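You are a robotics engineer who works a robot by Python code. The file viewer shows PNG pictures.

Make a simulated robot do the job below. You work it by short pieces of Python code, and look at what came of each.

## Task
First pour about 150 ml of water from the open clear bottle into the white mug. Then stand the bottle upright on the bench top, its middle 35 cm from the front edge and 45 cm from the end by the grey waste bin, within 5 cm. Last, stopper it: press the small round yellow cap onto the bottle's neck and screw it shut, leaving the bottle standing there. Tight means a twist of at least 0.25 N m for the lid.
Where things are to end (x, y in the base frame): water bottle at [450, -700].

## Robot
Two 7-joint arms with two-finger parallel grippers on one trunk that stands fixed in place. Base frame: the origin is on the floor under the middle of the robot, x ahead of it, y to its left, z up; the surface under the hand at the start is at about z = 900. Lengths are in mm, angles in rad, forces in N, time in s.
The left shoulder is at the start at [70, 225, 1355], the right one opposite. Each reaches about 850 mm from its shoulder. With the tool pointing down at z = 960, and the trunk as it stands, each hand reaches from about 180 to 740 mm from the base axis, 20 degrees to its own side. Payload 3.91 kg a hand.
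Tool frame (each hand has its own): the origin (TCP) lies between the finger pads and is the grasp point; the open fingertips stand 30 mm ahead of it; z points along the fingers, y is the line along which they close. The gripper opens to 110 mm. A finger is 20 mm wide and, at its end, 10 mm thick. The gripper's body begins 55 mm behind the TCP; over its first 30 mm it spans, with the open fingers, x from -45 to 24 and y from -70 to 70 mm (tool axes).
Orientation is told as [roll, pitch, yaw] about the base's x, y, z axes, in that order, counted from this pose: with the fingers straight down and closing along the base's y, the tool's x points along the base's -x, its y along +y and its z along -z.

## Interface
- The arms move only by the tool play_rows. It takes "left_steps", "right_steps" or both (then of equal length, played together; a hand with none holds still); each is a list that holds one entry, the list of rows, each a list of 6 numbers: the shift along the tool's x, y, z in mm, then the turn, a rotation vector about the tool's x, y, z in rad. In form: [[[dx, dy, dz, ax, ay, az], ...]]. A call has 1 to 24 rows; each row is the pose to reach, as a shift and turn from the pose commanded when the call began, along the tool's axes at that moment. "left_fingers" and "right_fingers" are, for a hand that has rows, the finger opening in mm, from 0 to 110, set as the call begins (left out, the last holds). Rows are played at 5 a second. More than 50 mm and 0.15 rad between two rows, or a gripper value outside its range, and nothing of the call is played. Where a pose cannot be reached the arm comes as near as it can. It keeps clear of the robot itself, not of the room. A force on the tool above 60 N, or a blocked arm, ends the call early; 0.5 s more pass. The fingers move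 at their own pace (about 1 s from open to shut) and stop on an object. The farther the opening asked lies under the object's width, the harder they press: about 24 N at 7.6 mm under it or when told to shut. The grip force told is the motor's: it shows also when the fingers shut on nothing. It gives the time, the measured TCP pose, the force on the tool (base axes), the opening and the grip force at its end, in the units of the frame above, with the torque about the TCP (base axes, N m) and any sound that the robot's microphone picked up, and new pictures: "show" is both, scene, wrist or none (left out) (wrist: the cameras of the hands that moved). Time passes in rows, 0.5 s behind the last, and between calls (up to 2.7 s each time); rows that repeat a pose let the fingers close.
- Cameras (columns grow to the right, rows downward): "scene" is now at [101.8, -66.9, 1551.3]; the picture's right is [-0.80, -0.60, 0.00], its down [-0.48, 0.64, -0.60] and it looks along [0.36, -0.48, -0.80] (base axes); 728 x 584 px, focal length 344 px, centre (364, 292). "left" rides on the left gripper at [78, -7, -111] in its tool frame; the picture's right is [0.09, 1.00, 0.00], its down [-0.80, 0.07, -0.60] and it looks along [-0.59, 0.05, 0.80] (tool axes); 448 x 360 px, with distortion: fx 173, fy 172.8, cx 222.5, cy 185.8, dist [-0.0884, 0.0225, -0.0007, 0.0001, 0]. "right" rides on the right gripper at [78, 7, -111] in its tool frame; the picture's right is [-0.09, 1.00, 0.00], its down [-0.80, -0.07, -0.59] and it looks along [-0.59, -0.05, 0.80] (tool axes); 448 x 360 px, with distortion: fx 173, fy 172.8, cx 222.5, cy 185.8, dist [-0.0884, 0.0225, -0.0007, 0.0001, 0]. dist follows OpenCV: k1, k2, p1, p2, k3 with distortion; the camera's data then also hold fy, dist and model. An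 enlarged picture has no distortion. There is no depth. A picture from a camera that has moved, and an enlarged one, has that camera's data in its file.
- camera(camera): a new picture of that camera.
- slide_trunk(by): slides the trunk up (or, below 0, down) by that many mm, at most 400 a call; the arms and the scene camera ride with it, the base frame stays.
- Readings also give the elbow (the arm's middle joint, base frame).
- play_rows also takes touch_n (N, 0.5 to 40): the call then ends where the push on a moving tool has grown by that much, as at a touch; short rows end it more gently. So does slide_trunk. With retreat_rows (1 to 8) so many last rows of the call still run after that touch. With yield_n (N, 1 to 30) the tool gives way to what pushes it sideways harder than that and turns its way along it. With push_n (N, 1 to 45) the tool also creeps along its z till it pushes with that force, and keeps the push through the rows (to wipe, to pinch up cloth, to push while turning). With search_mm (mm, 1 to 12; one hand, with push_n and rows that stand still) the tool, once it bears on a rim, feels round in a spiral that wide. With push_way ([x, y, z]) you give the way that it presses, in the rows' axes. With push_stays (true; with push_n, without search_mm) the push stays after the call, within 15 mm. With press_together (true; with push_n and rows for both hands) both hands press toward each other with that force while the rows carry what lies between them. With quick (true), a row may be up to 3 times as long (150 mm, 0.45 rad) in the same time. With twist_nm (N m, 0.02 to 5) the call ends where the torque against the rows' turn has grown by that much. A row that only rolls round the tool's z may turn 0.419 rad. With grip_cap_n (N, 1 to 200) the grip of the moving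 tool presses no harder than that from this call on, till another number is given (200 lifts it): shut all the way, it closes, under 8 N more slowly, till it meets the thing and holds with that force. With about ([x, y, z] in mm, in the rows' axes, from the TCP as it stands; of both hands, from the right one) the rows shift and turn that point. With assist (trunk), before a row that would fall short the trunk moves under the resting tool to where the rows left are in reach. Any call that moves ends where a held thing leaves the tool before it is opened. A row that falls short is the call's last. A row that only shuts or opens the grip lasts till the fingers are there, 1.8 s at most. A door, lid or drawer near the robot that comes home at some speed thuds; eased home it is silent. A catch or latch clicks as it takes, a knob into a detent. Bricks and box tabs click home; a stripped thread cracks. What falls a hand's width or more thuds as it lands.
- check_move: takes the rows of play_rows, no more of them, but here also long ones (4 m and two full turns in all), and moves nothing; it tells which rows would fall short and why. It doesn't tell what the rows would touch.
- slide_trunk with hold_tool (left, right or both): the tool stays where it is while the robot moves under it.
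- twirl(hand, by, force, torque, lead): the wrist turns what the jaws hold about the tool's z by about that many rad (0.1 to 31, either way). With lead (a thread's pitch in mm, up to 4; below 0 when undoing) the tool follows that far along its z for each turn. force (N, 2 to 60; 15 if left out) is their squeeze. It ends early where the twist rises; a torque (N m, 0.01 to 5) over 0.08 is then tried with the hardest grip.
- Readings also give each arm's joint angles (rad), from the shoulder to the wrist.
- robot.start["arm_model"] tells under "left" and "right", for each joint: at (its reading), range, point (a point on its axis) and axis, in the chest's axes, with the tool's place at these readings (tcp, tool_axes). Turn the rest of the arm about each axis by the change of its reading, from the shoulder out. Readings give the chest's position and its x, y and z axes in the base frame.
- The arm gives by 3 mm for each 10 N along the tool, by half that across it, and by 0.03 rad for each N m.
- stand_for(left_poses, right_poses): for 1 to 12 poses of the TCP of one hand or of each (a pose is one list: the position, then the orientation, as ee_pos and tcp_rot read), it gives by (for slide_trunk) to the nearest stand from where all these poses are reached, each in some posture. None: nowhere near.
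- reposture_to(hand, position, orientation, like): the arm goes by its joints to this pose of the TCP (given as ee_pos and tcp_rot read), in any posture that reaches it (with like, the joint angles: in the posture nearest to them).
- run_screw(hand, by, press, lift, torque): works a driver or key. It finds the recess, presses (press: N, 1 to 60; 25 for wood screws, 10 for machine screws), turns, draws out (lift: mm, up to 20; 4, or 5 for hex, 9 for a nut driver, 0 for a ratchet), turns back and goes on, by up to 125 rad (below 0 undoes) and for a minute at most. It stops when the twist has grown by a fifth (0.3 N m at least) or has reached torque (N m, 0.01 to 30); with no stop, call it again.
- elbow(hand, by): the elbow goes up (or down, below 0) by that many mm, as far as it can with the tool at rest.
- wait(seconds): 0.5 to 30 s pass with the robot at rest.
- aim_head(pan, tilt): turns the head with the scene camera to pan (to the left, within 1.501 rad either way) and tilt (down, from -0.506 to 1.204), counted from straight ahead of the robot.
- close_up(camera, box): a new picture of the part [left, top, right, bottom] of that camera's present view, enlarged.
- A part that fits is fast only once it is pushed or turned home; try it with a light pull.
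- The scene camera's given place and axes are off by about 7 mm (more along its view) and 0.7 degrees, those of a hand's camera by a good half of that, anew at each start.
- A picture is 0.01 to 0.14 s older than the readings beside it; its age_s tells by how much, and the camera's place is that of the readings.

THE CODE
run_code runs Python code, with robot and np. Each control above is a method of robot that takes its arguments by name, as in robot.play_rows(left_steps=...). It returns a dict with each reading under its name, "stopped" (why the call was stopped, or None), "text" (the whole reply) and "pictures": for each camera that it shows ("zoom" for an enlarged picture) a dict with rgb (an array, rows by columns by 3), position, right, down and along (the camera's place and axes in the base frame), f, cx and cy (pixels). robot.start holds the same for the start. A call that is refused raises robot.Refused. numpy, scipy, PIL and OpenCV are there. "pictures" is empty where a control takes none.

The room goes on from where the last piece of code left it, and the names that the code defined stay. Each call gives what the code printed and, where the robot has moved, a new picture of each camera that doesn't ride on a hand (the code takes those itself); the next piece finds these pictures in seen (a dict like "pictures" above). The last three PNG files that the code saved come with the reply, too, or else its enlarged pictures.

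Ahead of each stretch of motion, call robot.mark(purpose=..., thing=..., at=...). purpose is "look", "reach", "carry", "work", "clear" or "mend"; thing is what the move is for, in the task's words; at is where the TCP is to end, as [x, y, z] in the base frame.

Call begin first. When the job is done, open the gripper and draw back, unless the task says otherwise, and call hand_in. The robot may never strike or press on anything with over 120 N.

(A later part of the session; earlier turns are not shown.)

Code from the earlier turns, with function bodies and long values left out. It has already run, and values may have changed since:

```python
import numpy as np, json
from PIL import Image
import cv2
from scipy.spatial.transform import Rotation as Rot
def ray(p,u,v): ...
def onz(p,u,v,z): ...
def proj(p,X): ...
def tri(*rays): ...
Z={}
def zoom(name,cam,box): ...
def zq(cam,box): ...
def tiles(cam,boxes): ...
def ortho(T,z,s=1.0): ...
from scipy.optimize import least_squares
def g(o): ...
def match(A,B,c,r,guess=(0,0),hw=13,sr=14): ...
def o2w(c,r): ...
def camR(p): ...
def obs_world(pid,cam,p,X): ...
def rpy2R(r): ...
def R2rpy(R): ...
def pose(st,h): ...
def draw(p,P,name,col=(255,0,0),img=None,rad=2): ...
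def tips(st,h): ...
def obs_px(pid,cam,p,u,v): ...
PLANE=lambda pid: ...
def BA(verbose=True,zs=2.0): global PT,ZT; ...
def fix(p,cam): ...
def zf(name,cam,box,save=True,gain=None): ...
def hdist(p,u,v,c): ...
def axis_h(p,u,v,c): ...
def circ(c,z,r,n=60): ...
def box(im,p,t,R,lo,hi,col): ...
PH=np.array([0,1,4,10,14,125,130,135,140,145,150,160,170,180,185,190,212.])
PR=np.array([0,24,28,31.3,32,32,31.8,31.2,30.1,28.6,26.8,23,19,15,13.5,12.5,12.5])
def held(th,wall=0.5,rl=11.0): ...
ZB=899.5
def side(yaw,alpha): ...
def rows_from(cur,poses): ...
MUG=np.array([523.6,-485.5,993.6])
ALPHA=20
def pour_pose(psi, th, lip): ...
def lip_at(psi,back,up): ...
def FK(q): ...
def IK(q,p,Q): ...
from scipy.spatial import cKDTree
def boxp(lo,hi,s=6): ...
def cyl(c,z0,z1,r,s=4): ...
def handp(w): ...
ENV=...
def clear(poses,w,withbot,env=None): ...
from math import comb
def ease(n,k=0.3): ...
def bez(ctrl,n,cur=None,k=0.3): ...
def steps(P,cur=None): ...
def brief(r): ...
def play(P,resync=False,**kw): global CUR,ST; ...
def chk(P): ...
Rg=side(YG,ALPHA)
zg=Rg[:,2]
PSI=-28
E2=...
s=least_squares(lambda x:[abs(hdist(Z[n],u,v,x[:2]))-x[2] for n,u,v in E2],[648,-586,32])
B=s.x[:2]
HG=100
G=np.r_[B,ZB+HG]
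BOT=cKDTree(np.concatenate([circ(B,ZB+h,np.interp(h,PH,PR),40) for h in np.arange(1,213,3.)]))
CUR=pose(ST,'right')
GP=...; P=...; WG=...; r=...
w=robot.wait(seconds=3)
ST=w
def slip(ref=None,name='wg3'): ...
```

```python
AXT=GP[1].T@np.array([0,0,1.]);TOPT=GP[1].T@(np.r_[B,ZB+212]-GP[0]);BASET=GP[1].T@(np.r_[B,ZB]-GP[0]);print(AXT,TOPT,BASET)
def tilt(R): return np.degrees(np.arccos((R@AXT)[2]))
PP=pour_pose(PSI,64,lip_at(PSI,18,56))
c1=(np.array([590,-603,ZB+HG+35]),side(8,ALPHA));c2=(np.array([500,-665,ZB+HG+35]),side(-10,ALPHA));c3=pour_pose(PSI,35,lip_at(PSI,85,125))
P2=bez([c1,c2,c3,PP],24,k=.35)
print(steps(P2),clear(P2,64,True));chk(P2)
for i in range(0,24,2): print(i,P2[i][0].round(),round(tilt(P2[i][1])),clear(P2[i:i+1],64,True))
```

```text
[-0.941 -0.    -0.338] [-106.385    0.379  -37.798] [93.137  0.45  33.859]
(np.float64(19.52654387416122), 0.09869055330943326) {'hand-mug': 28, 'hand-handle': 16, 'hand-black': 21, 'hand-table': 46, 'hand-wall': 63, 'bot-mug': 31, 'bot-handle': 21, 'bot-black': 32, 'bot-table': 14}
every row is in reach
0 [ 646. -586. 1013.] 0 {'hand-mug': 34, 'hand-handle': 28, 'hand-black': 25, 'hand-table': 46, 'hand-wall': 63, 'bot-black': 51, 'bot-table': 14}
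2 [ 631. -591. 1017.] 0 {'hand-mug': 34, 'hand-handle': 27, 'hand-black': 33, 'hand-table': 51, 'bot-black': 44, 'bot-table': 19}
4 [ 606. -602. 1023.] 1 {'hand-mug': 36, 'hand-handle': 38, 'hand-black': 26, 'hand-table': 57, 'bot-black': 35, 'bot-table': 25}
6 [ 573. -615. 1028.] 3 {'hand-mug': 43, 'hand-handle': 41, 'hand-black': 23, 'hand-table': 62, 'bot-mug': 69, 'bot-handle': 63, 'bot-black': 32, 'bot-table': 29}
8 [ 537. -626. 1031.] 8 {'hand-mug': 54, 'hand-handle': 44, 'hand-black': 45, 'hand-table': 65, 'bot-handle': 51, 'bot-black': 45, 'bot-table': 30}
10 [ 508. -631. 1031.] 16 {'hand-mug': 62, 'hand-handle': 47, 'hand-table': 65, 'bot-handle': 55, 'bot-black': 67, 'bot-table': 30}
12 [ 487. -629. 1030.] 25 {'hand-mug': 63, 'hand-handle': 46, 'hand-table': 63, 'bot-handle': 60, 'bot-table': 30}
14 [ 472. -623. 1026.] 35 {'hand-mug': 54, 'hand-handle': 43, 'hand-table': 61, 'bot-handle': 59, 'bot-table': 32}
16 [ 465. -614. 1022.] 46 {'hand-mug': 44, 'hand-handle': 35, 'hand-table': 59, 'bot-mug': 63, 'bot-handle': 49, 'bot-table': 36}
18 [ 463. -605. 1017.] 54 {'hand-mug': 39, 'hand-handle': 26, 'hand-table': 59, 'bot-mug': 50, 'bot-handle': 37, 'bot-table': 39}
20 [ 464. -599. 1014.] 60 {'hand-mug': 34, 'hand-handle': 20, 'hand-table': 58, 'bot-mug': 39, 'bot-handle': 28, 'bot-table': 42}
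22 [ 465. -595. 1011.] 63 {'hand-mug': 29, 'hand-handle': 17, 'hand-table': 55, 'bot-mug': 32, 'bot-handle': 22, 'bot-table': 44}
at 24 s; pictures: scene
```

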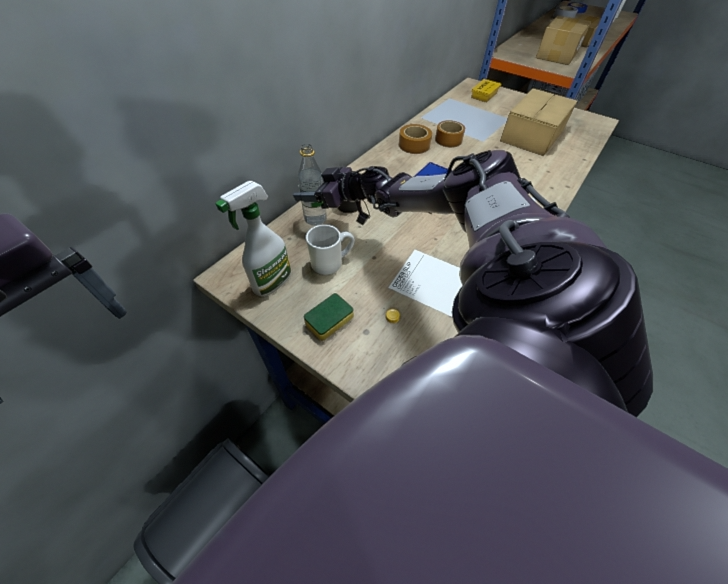

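```python
robot.mark(purpose='carry',thing='water bottle',at=[float(v) for v in PP[0]])
r=play(P2);print('tilt',tilt(pose(r,'right')[1]))
slip()
p=zf('sp','scene',[290,190,400,278]);t,R=pose(ST,'right')
def botring(t,R,h,r_):
    a=R@AXT;c=t+R@BASET+a*h;e1=R[:,1];e2=np.cross(a,e1);an=np.linspace(0,6.283,24,endpoint=False)
    return c+r_*(np.cos(an)[:,None]*e1+np.sin(an)[:,None]*e2)
draw(p,np.r_[botring(t,R,212,12.5),circ(MUG,MUG[2],40)],'sp',rad=1)
p=zf('lp','left',[0,70,110,158]);draw(p,np.r_[botring(t,R,212,12.5),circ(MUG,MUG[2],40)],'lp',rad=1);pass
```

```text
t 29.2 stop None | pos [464.8, -597.4, 1009.6] rot [-1.411, -0.432, 0.704] F [-0.2, -0.6, -4.2] T [0.07, -0.07, -0.01] open 61.1 grip 23.5 q [0.803, 1.339, -1.899, 1.564, 1.059, -0.97, 0.37] chest [5.1, -3.0, 1358.5]
err [-0.7 -2.7 -1.2] [ 0.06 -0.51  0.25]
tilt 63.69239616258463
label shift px [array([ 1.22, -0.13,  0.79]), array([-0.12, -0.09,  0.95]), array([-0.02, -0.03,  0.91])]
at 29 s; pictures: scene, wg3.png, sp.png, lp.png
```

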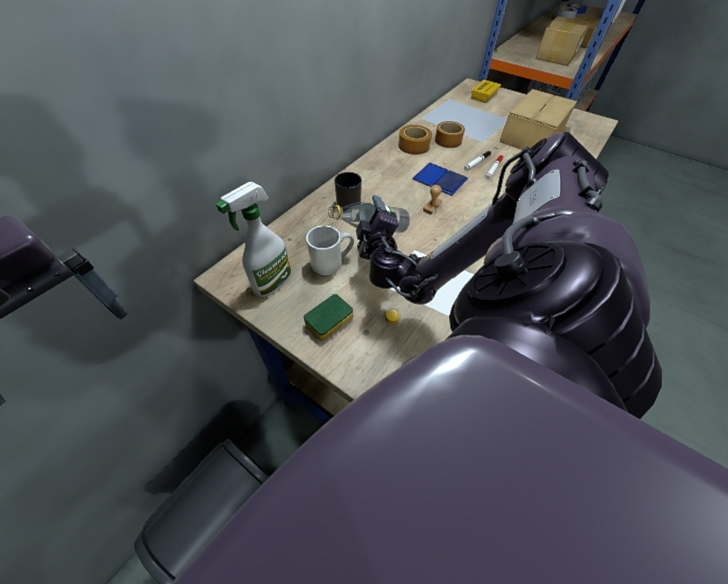

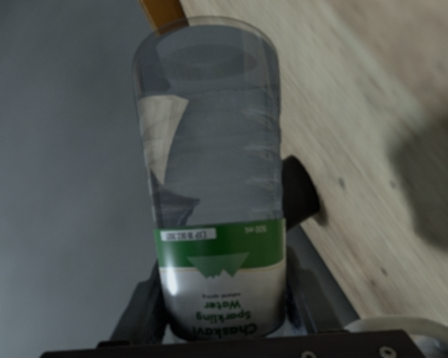

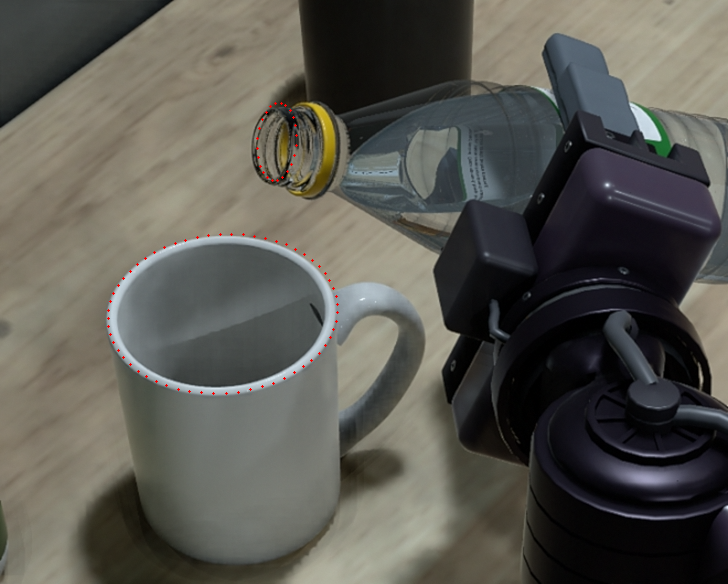

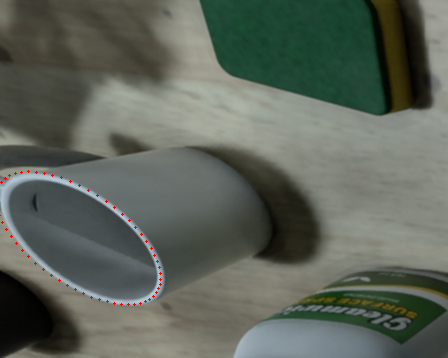

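```python
def pp(th):
    up=np.interp(th,[64,70,76,82,86],[56,45,36,30,28]);return pour_pose(PSI,th,lip_at(PSI,16,up))
ths=np.interp(np.arange(1,25),[0,2,9,22,24],[64,65.5,75,81.1,81.5])
P=[pp(t) for t in ths];print(clear(P,64,True))
robot.mark(purpose='work',thing='water bottle: pour into the white mug',at=[float(v) for v in P[-1][0]])
r=play(P);print('tilt',tilt(pose(r,'right')[1]))
zf('sp0','scene',[290,190,400,278])
for i in range(2):
    w=robot.wait(seconds=1.5);ST=w;print(w['t'],w['right_mean force'],tilt(pose(w,'right')[1]))
zf('sp','scene',[290,190,400,278]);pass
```

```text
{'hand-mug': 26, 'hand-handle': 15, 'hand-table': 52, 'bot-mug': 23, 'bot-handle': 19, 'bot-table': 45}
t 34.1 stop None | pos [465.0, -600.4, 1018.2] rot [-1.52, -0.146, 0.728] F [0.9, 0.4, -3.5] T [0.04, -0.04, 0.04] open 61.1 grip 24.5 q [0.808, 1.269, -1.953, 1.487, 1.258, -1.016, -0.031] chest [5.1, -2.9, 1358.5]
err [ 1.7 -1.5 -0.7] [ 0.24 -0.29 -0.09]
tilt 81.12769385002504
36.1 [-0.08, 0.21, -3.83] 81.12769385002504
37.7 [0.08, -0.07, -3.77] 81.12769385002504
at 38 s; pictures: scene, sp0.png, sp.png
```

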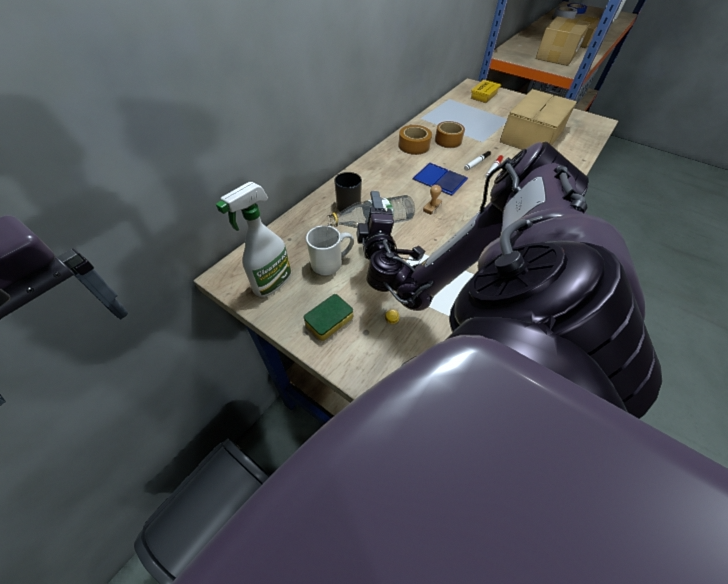

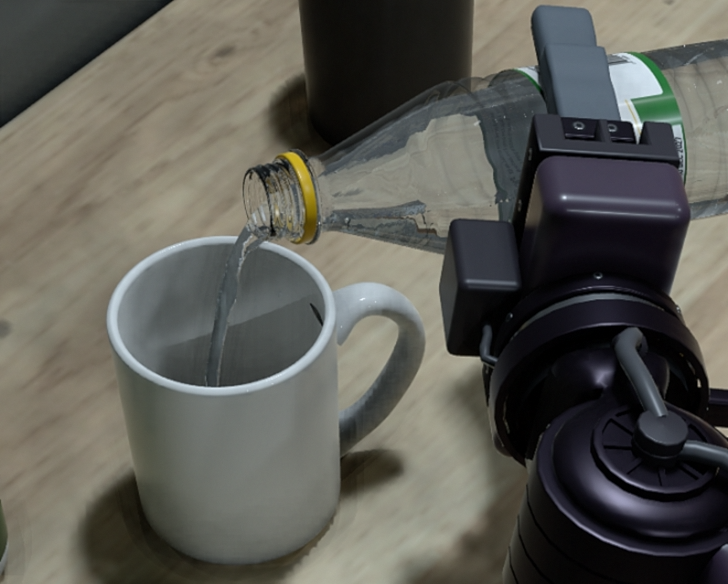

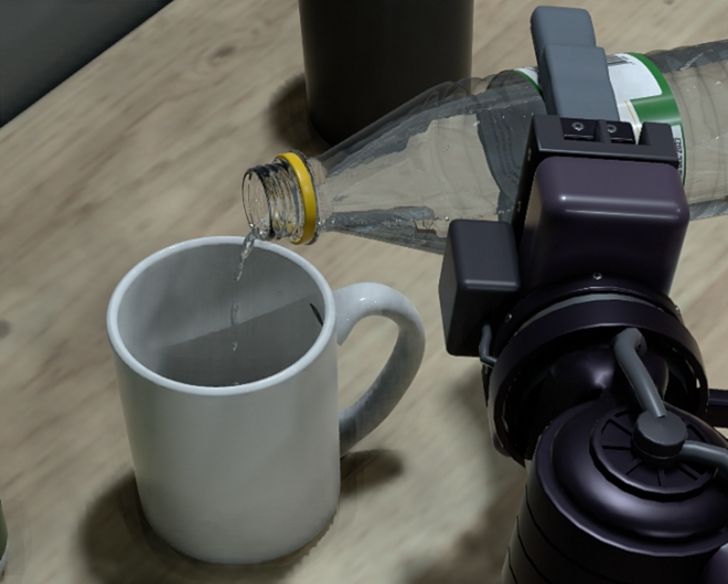

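```python
P=[pp(t) for t in np.linspace(81.5,84.8,9)[1:]]
robot.mark(purpose='work',thing='water bottle: pour into the white mug',at=[float(v) for v in P[-1][0]])
r=play(P);print('tilt',tilt(pose(r,'right')[1]))
zf('sp0','scene',[290,190,400,278])
for s_ in(1.5,3):
    w=robot.wait(seconds=s_);ST=w;print(w['t'],w['right_mean force'],tilt(pose(w,'right')[1]))
zf('sp','scene',[300,208,362,258]);pass
```

```text
t 40.1 stop None | pos [464.4, -600.4, 1023.2] rot [-1.543, -0.087, 0.733] F [-0.2, 0.1, -3.3] T [0.04, -0.07, 0.0] open 61.1 grip 23.9 q [0.855, 1.257, -2.019, 1.477, 1.3, -1.031, -0.105] chest [5.0, -2.8, 1358.1]
err [ 1.2 -1.4 -0.3] [-0.07 -0.2   0.06]
tilt 84.75173562703424
42.0 [0.01, 0.41, -3.34] 84.75173562703424
45.1 [0.0, -0.03, -2.96] 84.75173562703424
at 45 s; pictures: scene, sp0.png, sp.png
```

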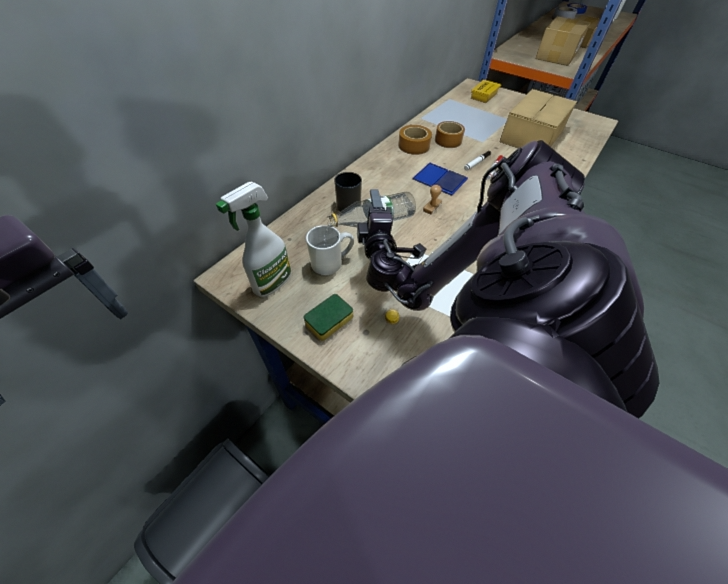

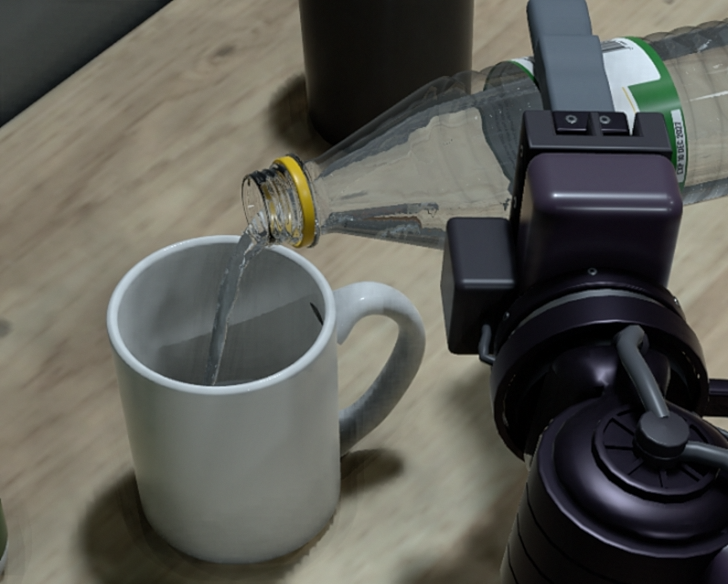

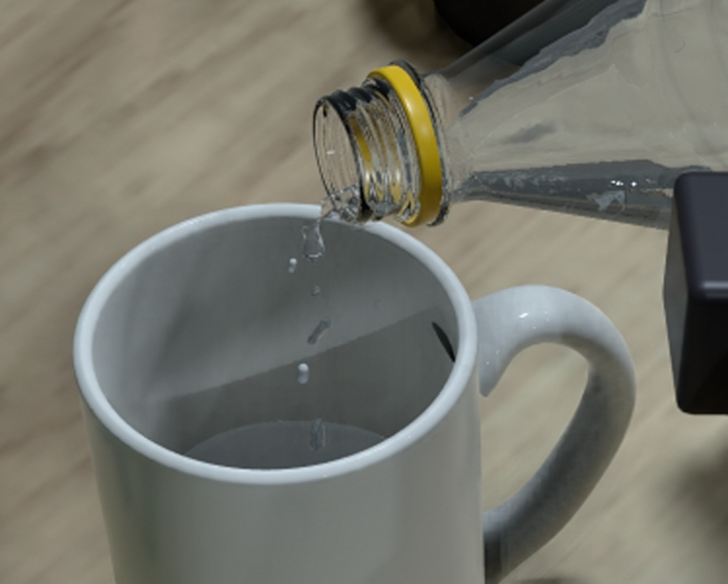

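```python
def level(p,pts,rin=35.8):
    out=[]
    for u,v in pts:
        o,d=ray(p,u,v);oc=o[:2]-MUG[:2];a=d[:2]@d[:2];b=oc@d[:2];t=(-b+np.sqrt(b*b-a*(oc@oc-rin**2)))/a;out.append((o+t*d)[2]-ZB)
    return np.array(out)
L=level(Z['sp'],[(290,421),(230,431),(350,425),(195,447),(380,435)]);print(L,[np.pi*3.56**2*(L.mean()-b)/10 for b in(4,6,8)])
print('inner far rim',level(Z['sp'],[(280,217)]),[np.linalg.norm(onz(Z['sp'],*uv,MUG[2]-1.5)[:2]-MUG[:2]).round(1) for uv in[(92,352),(457,335)]])
```

```text
[35.522 36.504 35.041 36.732 34.279] [np.float64(125.87887779650157), np.float64(117.91582006559445), np.float64(109.95276233468732)]
inner far rim [93.237] [np.float64(36.9), np.float64(35.3)]
at 45 s; pictures: none, as the robot has not moved
```

```python
def crop(p,box,k,name,P=None,gain=.8):
    x0,y0,x1,y1=box;im=cv2.resize(p['rgb'][y0:y1,x0:x1],None,fx=k,fy=k,interpolation=cv2.INTER_CUBIC);im=(255*(im/255.)**gain).astype(np.uint8)
    if P is not None:
        for u,v in proj(p,P): cv2.circle(im,(int(round((u-x0+.5)*k-.5)),int(round((v-y0+.5)*k-.5))),1,(255,0,0),-1)
    Image.fromarray(im).save(name+'.png')
p=fix(Z['r_mid'],'right')
crop(p,(160,85,290,215),6,'m0');crop(p,(160,85,290,215),6,'m1',np.r_[circ(MUG,ZB+5,35.8),circ(MUG,MUG[2],40),circ(MUG,ZB,39)])
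p=fix(Z['s_mug'],'scene');crop(p,(180,150,480,530),2,'m2',np.r_[circ(MUG,MUG[2]-2,40),circ(MUG,ZB+4,40)])
```

```text
at 45 s; pictures: m0.png, m1.png, m2.png
```

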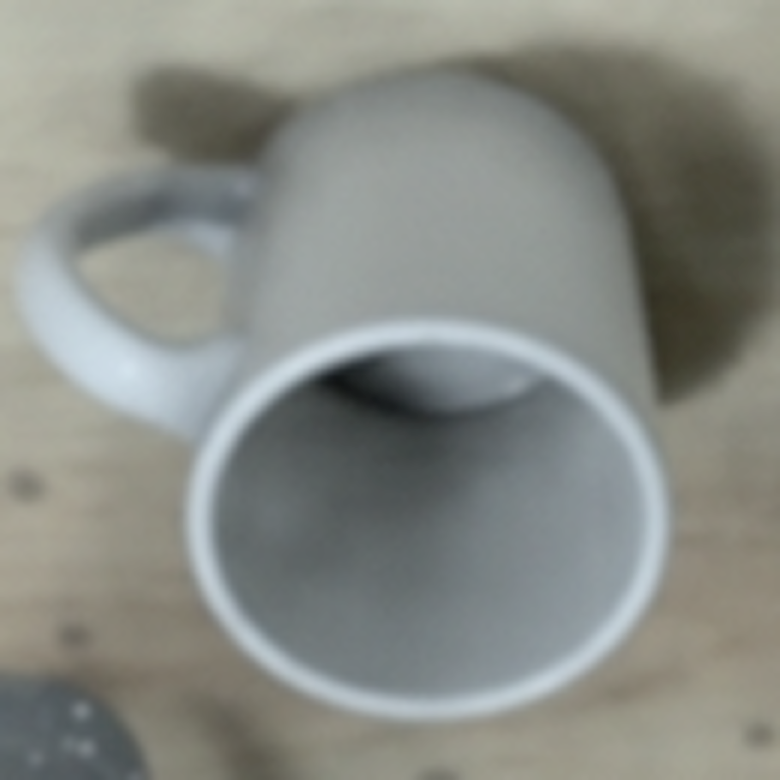

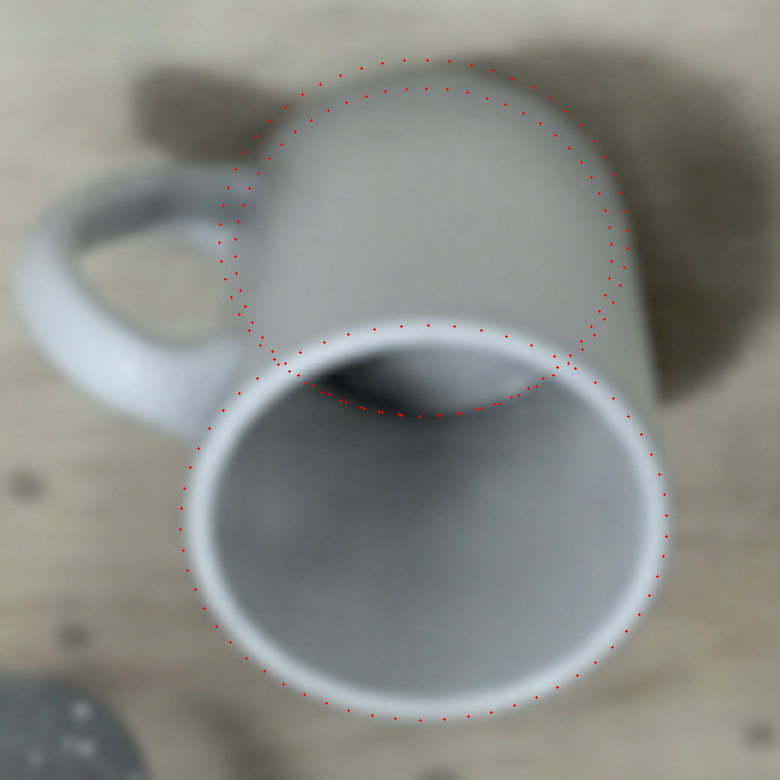

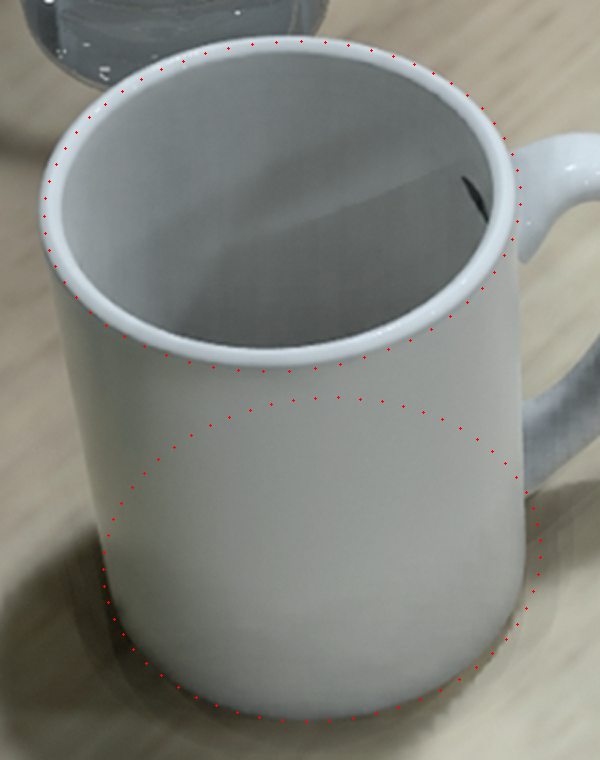

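```python
w=robot.wait(seconds=5);ST=w;print(w['t'],w['right_mean force'],w['left_mean force'],tilt(pose(w,'right')[1]))
zf('sp','scene',[304,222,346,256]);pass
```

```text
53.2 [0.03, -0.02, -2.77] [0.03, 0.06, -0.09] 84.75173562703424
at 54 s; pictures: scene, sp.png
```

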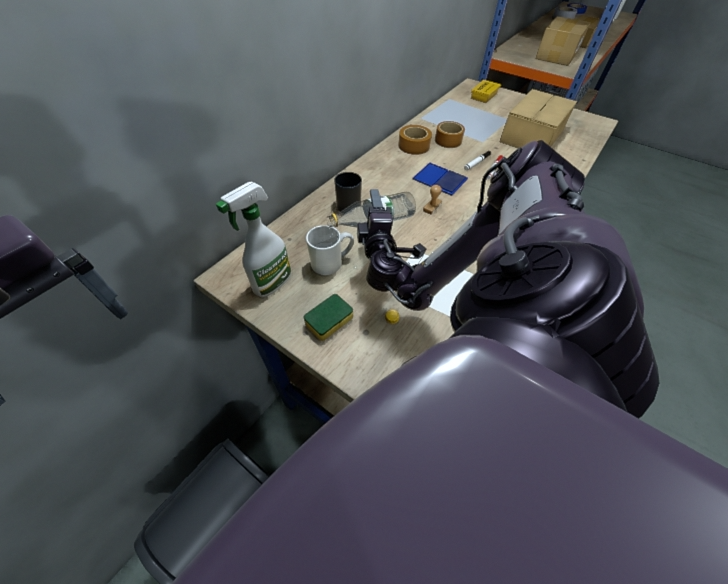

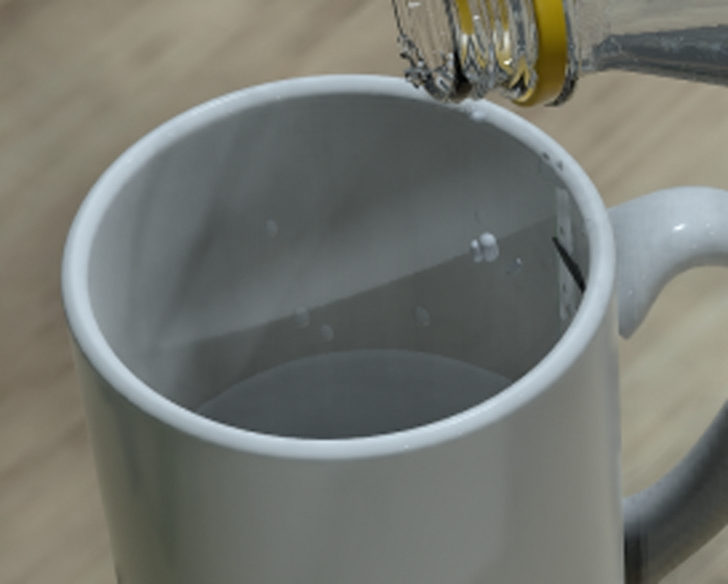

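```python
TG=np.array([450.,-700.])
Pa=[pour_pose(PSI,th,lip_at(PSI,bk,up)) for th,bk,up in((83,13,30),(79,9,34),(74,7,40),(68,8,49),(62,13,60))]
Rp=side(PSI,ALPHA);HOV=(np.r_[TG,ZB+HG+14],Rp)
Pb=bez([pour_pose(PSI,35,lip_at(PSI,80,128)),(np.r_[TG+[2,12],ZB+HG+40],Rp),HOV],19,cur=Pa[-1],k=.25)
P=Pa+Pb;c=clear(P,64,True);s_=steps(P)
robot.mark(purpose='carry',thing='water bottle',at=[450.,-700.,ZB+HG])
if min(v for k,v in c.items() if 'table' not in k)>8 and s_[1]<.15: r=play(P)
else: r=play(Pa)
print(c,s_)
L=level(Z['sp'],[(370,350),(280,368),(460,360),(210,403),(505,378)]);print(L,[np.pi*3.56**2*(L.mean()-b)/10 for b in(4,6,8)])
zf('sp2','scene',[296,216,366,286]);zf('sb','scene',[340,140,470,270]);slip()
```

```text
t 58.9 stop None | pos [450.5, -702.0, 1012.8] rot [-0.008, -1.227, -0.481] F [-0.8, -0.9, -2.9] T [0.0, 0.01, 0.0] open 61.3 grip 23.9 q [0.78, 1.587, -1.798, 1.386, 0.592, -0.293, 1.864] chest [4.2, -3.0, 1357.7]
err [ 0.5 -2.  -0.7] [-0.28 -0.19  0.01]
{'hand-mug': 22, 'hand-handle': 11, 'hand-stamp': 67, 'hand-table': 47, 'bot-mug': 21, 'bot-handle': 15, 'bot-table': 15} (np.float64(8.962109378029684), 0.10471975511966013)
[40.27  40.074 39.997 40.239 39.468] [np.float64(143.3732430305834), np.float64(135.41018529967627), np.float64(127.44712756876916)]
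label shift px [array([0.17, 0.27, 0.96]), array([-0.34, -0.11,  0.96]), array([-0.16, -0.01,  0.87])]
at 59 s; pictures: scene, sp2.png, sb.png, wg3.png
```

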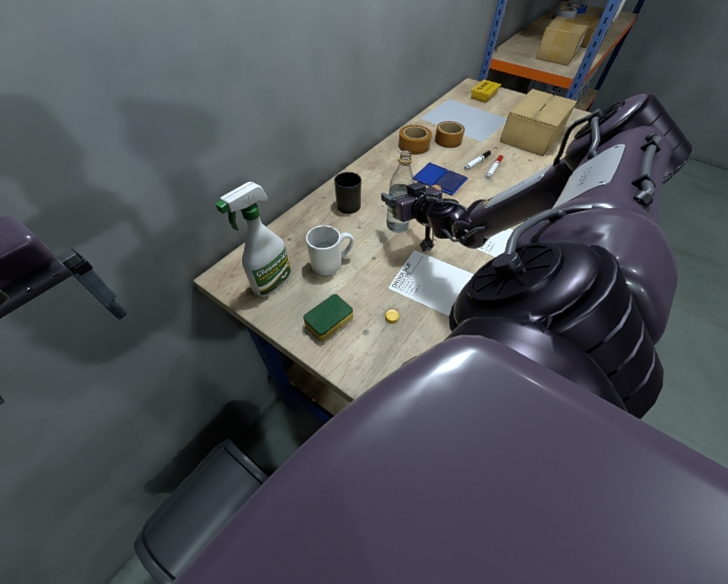

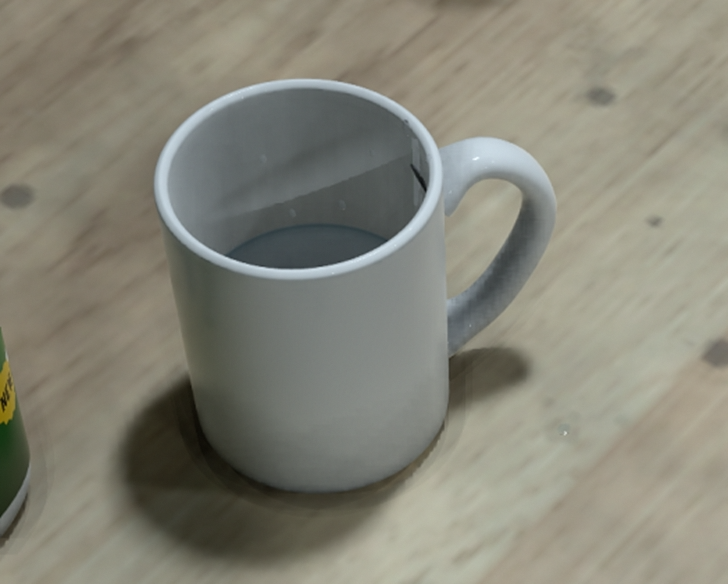

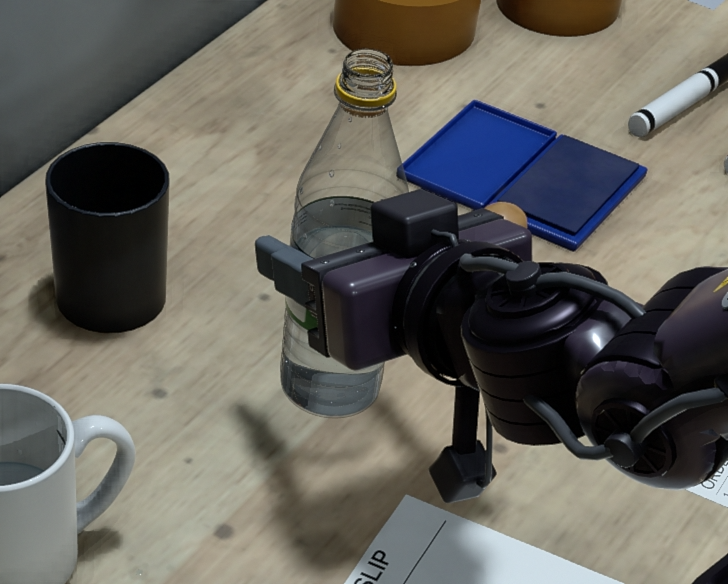

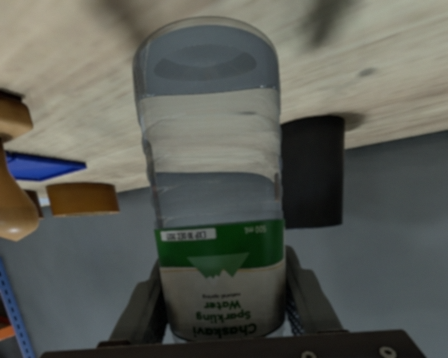

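```python
w=robot.wait(seconds=3);ST=w;print(w['t'],w['right_mean force'],tilt(pose(w,'right')[1]))
t,R=pose(ST,'right')
p=zf('sb','scene',[378,165,428,205],gain=.7)
draw(p,np.r_[botring(t,R,91,31.5)],'sb1',img=(255*(p['rgb']/255.)**.7).astype(np.uint8),rad=2)
zf('sp','scene',[304,222,346,256]);pass
```

```text
61.9 [0.07, -0.07, -2.86] 0.14700038205381652
at 62 s; pictures: scene, sb.png, sb1.png, sp.png
```

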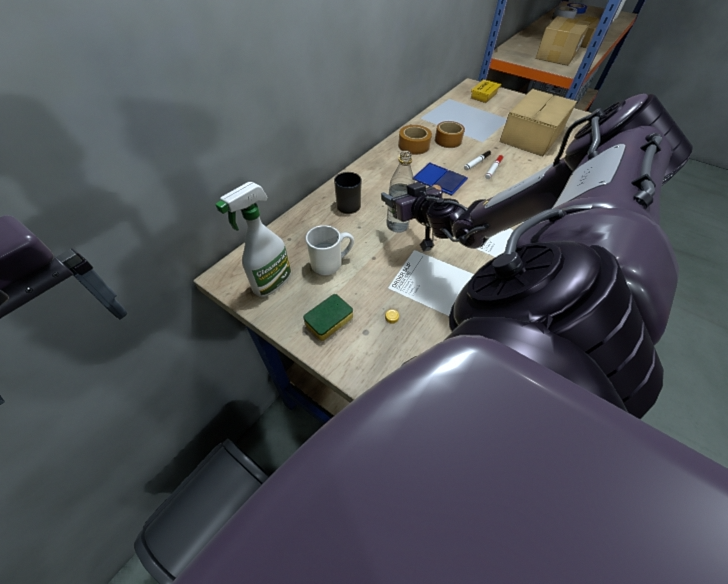

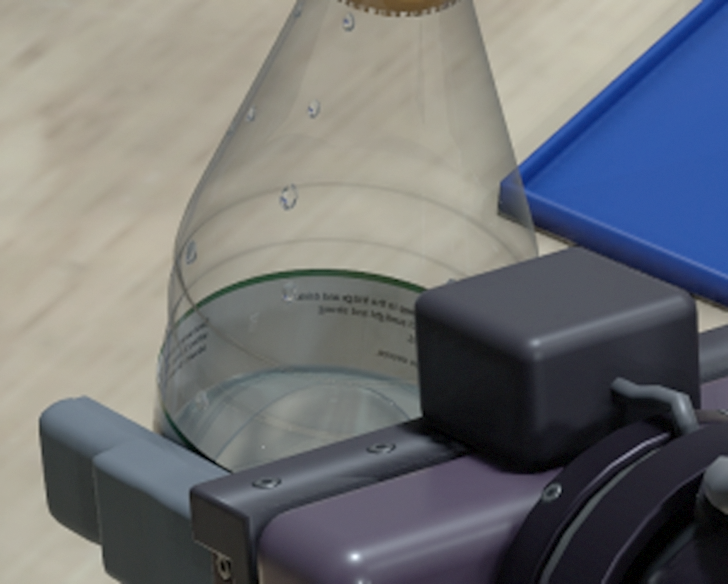

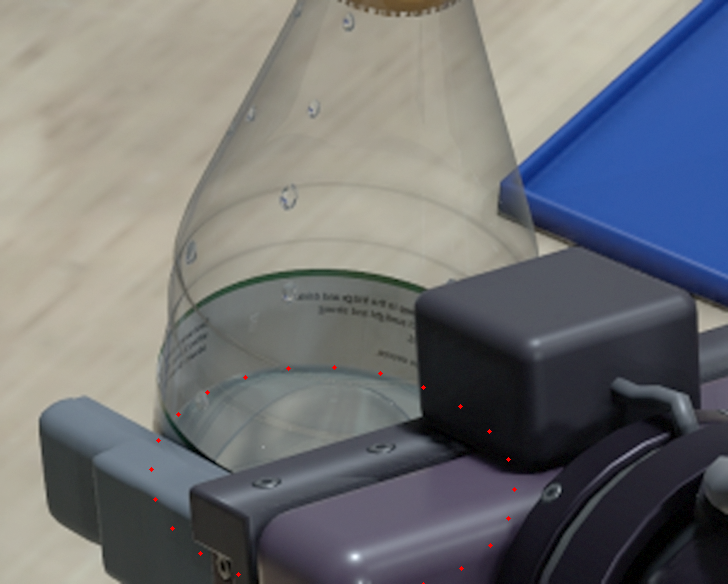

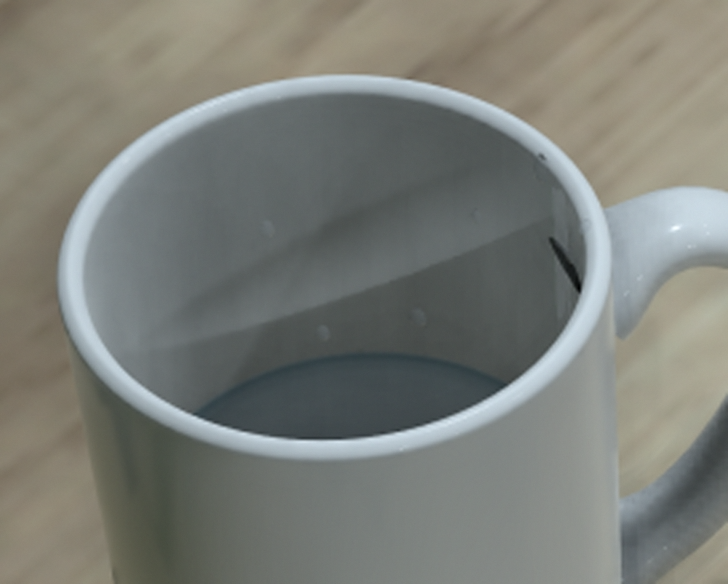

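```python
robot.mark(purpose='carry',thing='water bottle',at=[450.,-700.,ZB+HG])
P=[(CUR[0]+[0,0,-d],CUR[1]) for d in(4,8,11,13,15,16.5,17.5)]
r=play(P,touch_n=12);print(r['text']);print('tilt',tilt(pose(r,'right')[1]));slip()
```

```text
t 63.5 stop None | pos [449.3, -701.2, 998.6] rot [-0.011, -1.227, -0.479] F [-0.2, 1.1, 6.3] T [0.09, 0.28, -0.02] open 61.3 grip 23.7 q [0.756, 1.539, -1.812, 1.333, 0.621, -0.298, 1.883] chest [3.9, -1.6, 1357.8]
err [-0.7 -1.2  2.6] [-0.33 -0.17 -0.04]
t: 63.5
left_ee_pos: [443.5, -18.7, 1263.4]
left_tcp_rot: [0.0, 0.001, 0.001]
left_wrist_force: [0.3, -0.2, -0.6]
left_torque: [0.0, -0.02, 0.0]
left_opening: 109.9
left_grasp_force: 0.0
left_joint angles: [2.613, 0.01, -2.274, 1.724, -0.717, 0.934, -2.96]
left_elbow: [231.9, 213.5, 1610.8]
right_ee_pos: [449.3, -701.2, 998.6]
right_tcp_rot: [-0.011, -1.227, -0.479]
right_wrist_force: [-0.2, 1.1, 6.3]
right_torque: [0.09, 0.28, -0.02]
right_opening: 61.3
right_grasp_force: 23.7
right_joint angles: [0.756, 1.539, -1.812, 1.333, 0.621, -0.298, 1.883]
right_elbow: [84.9, -526.9, 1334.7]
right joints allow a turn about the tool's z of: [1.047, -4.887]
trunk travel left (down, up): [-851.0, 89.0]
chest position: [3.9, -1.6, 1357.8]
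chest axes: [[1.0, 0.0, -0.0025], [0.0, 1.0, 0.002], [0.0025, -0.002, 1.0]]
head pan, tilt: [-0.932, 0.922]
tilt 0.20170099143651407
label shift px [array([0.18, 0.26, 0.97]), array([-0.43, -0.07,  0.96]), array([-0.15,  0.01,  0.87])]
at 64 s; pictures: scene, wg3.png
```

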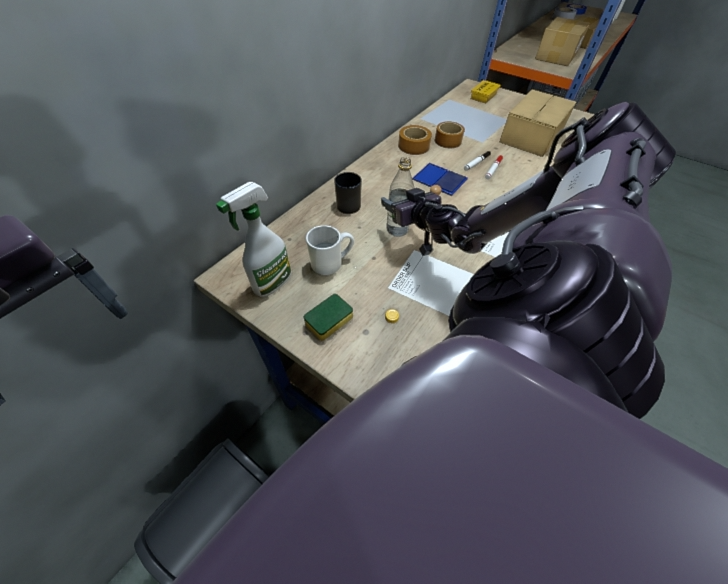

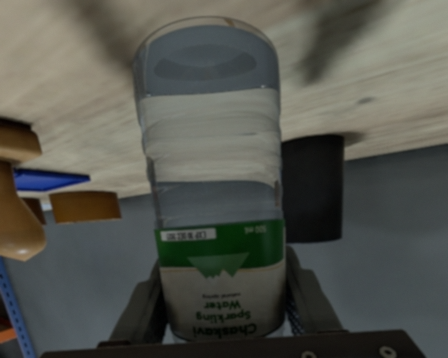

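```python
t,R=pose(ST,'right');BP=(t+R@BASET);print('bottle base',BP)
zp=Rp[:,2];start=(CUR[0]+[0,0,2.5],CUR[1])
END=(start[0]-zp*95+[0,0,12],Rp)
robot.mark(purpose='clear',thing='water bottle',at=[float(v) for v in END[0]])
r=play([start]*2,right_fingers=90)
P=bez([(start[0]-zp*60,Rp),END],6)
r=play(P)
p=zf('wb','right',[130,20,330,240]);draw(p,np.concatenate([circ(BP,ZB+h,np.interp(h,PH,PR),24) for h in(14,60,170,212)]),'wb',rad=1)
p=zf('sn','scene',[380,145,430,185]);draw(p,circ(BP,ZB+212,12.5,24),'sn',rad=1);pass
```

```text
bottle base [ 449.768 -701.355  899.5  ]
t 65.3 stop None | pos [450.3, -702.0, 996.6] rot [0.013, -1.232, -0.503] F [0.0, -0.3, -0.4] T [-0.02, -0.02, 0.04] open 90.2 grip 0.0 q [0.75, 1.532, -1.812, 1.325, 0.63, -0.298, 1.892] chest [4.5, -3.8, 1358.2]
err [ 0.3 -2.  -1.9] [-0.06 -0.64 -0.12]
t 66.9 stop None | pos [373.2, -658.2, 1041.3] rot [0.012, -1.231, -0.502] F [0.4, 1.2, -0.5] T [0.04, -0.01, 0.05] open 90.2 grip 0.0 q [0.742, 1.836, -1.88, 1.737, 0.754, -0.34, 1.751] chest [3.3, -4.2, 1350.2]
err [ 2.  -0.1 -1.7] [-0.05 -0.58 -0.12]
at 67 s; pictures: scene, wb.png, sn.png
```

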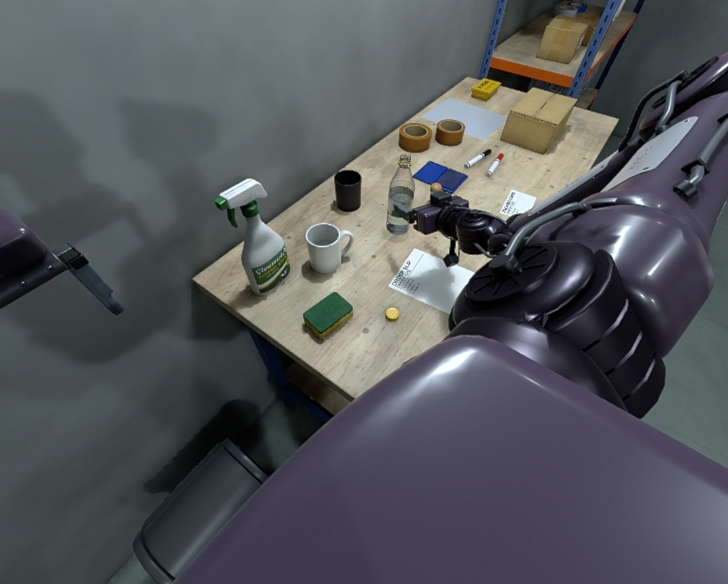

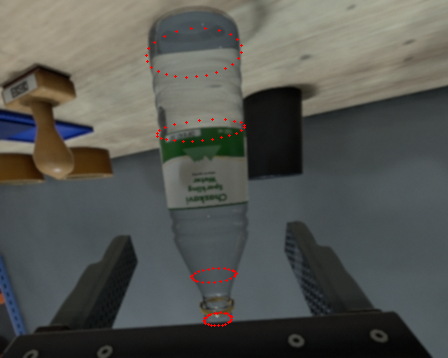

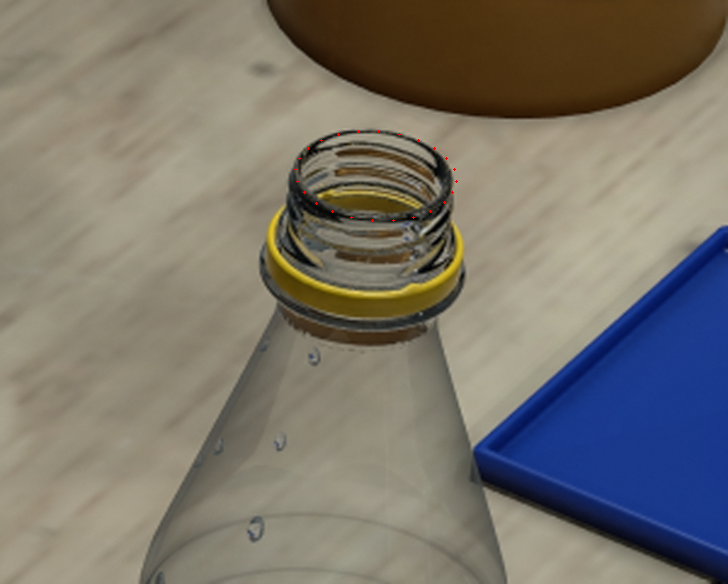

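```python
CAP=np.array([301.6,-449.7,912.1])
ENV['bottle']=cKDTree(np.concatenate([circ(BP,ZB+h,np.interp(h,PH,PR)+1,40) for h in np.arange(1,213,3.)]))
ENV['sponge']=cKDTree(boxp((375,-425,ZB),(465,-310,ZB+35)))
def down(yaw): return rpy2R([0,0,np.radians(yaw)])
def Rz(a): return Rot.from_rotvec([0,0,a]).as_matrix()
def bezp(C,s):
    m=len(C)-1;return sum(comb(m,i)*s**i*(1-s)**(m-i)*np.array(C[i],float) for i in range(m+1))
CUR=pose(ST,'right');YC=90
HC=np.r_[CAP[:2],ZB+30+55]
P=[]
for s in ease(22,.2):
    P.append((bezp([CUR[0],CUR[0]+[-25,50,40],HC+[0,0,70],HC],s),rpy2R([0,-np.radians(70)*(1-s),np.radians(PSI)])@Rz(-np.radians(YC-PSI)*s)))
print(steps(P),clear(P,90,False));chk(P)
q=np.array(ST['right_joint angles'])
for p_,Q in P: q,e=IK(q,p_,Q)
print(q,e,FK(q)[2][3])
for s in np.linspace(0,1,25): q,e=IK(q,bezp([HC,HC+[0,0,200],np.r_[BP[:2],1200],np.r_[BP[:2],1110]],s),down(YC+155*s))
print(q,e,FK(q)[2][3])
```

```text
(np.float64(16.588638322545197), 0.13280064778881767) {'hand-bottle': 39, 'hand-sponge': 27, 'hand-table': 55}
every row is in reach
[ 0.29   1.766 -0.826  2.031 -1.013 -0.055  0.338] 1.4565256045683066e-07 [  70.919 -522.512 1400.988]
[-1.     2.264 -0.158  0.823 -0.583  1.041 -2.506] 2.686905667577365e-06 [ 240.308 -458.097 1440.965]
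at 67 s; pictures: scene
```

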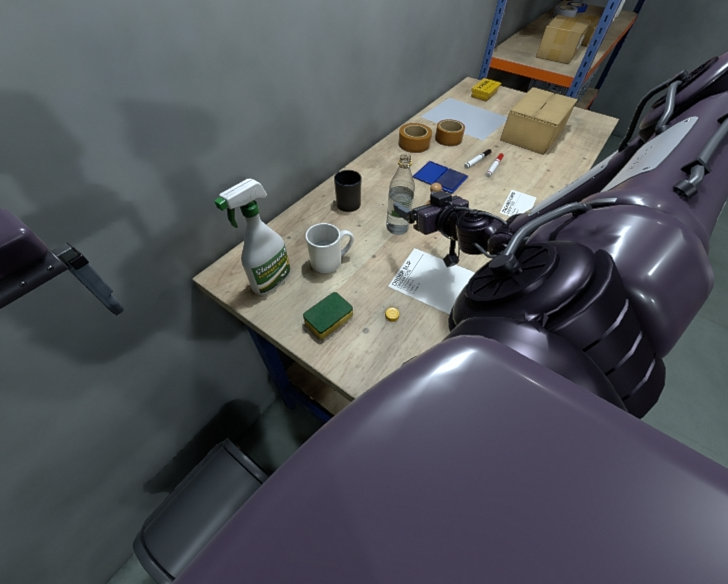

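```python
robot.mark(purpose='reach',thing='yellow cap',at=[301.6,-449.7,931.5])
r=play(P,right_fingers=56)
p=zf('wc','right',[160,90,285,190]);draw(p,np.r_[circ(CAP,CAP[2],15,24),circ(CAP,ZB,15.5,24),tips(ST,'right')],'wc',rad=1)
p=zf('sc','scene',[355,265,430,335]);draw(p,np.r_[circ(CAP,CAP[2],15,24),tips(ST,'right')],'sc',rad=1);pass
```

```text
t 71.8 stop None | pos [299.4, -452.9, 984.0] rot [0.005, 0.002, 1.573] F [0.5, 0.1, 0.3] T [0.03, -0.03, -0.03] open 56.2 grip 0.0 q [0.206, 1.813, -0.764, 2.058, -0.977, -0.035, 0.356] chest [3.6, -3.7, 1350.2]
err [-2.2 -3.2 -0.5] [-0.11  0.29  0.13]
at 72 s; pictures: scene, wc.png, sc.png
```

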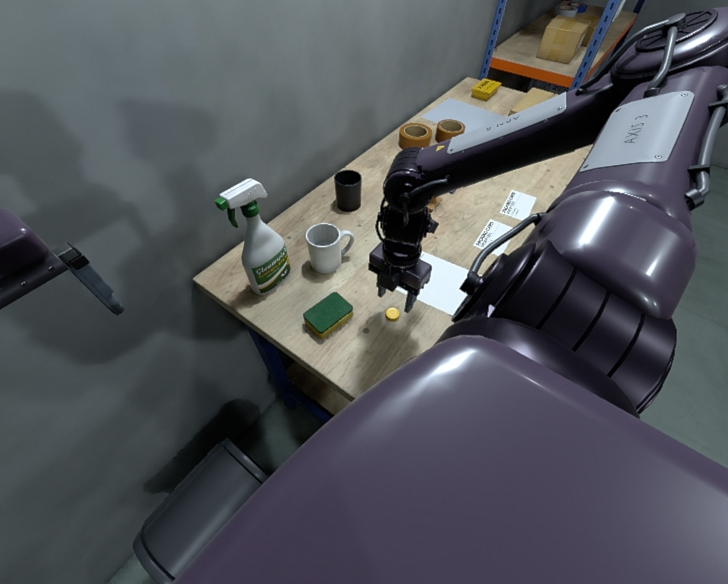

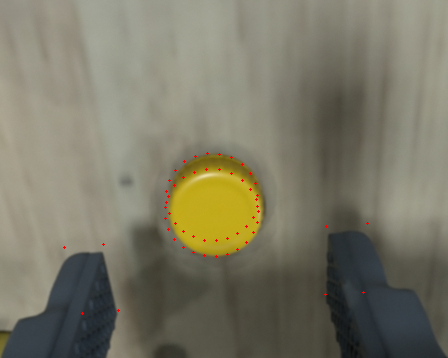

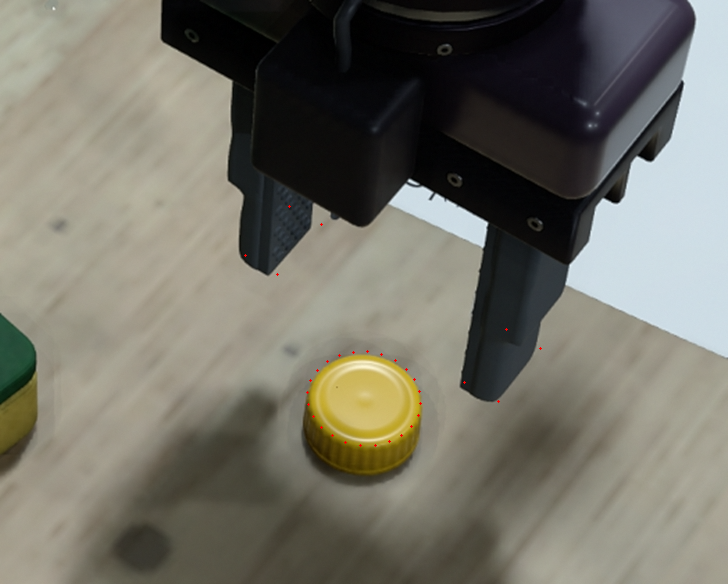

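```python
CUR=pose(ST,'right');GC=np.array([301.0,-449.8,932.0])
P=bez([(np.r_[GC[:2],960],down(YC)),(GC,down(YC))],7)
r=play(P+[P[-1]],touch_n=4)
p=zf('wc','right',[160,110,285,210]);draw(p,np.r_[circ(CAP,CAP[2],15,24),tips(ST,'right')],'wc',rad=1)
p=zf('sc','scene',[362,285,422,335]);pass
```

```text
t 74.7 stop None | pos [300.0, -449.3, 931.7] rot [0.0, -0.005, 1.572] F [0.0, -0.5, 0.6] T [-0.01, 0.0, -0.03] open 56.2 grip 0.1 q [0.147, 1.674, -0.789, 1.955, -0.929, -0.129, 0.29] chest [3.6, -3.7, 1350.2]
err [-1.   0.5 -0.3] [0.29 0.   0.07]
at 75 s; pictures: scene, wc.png, sc.png
```

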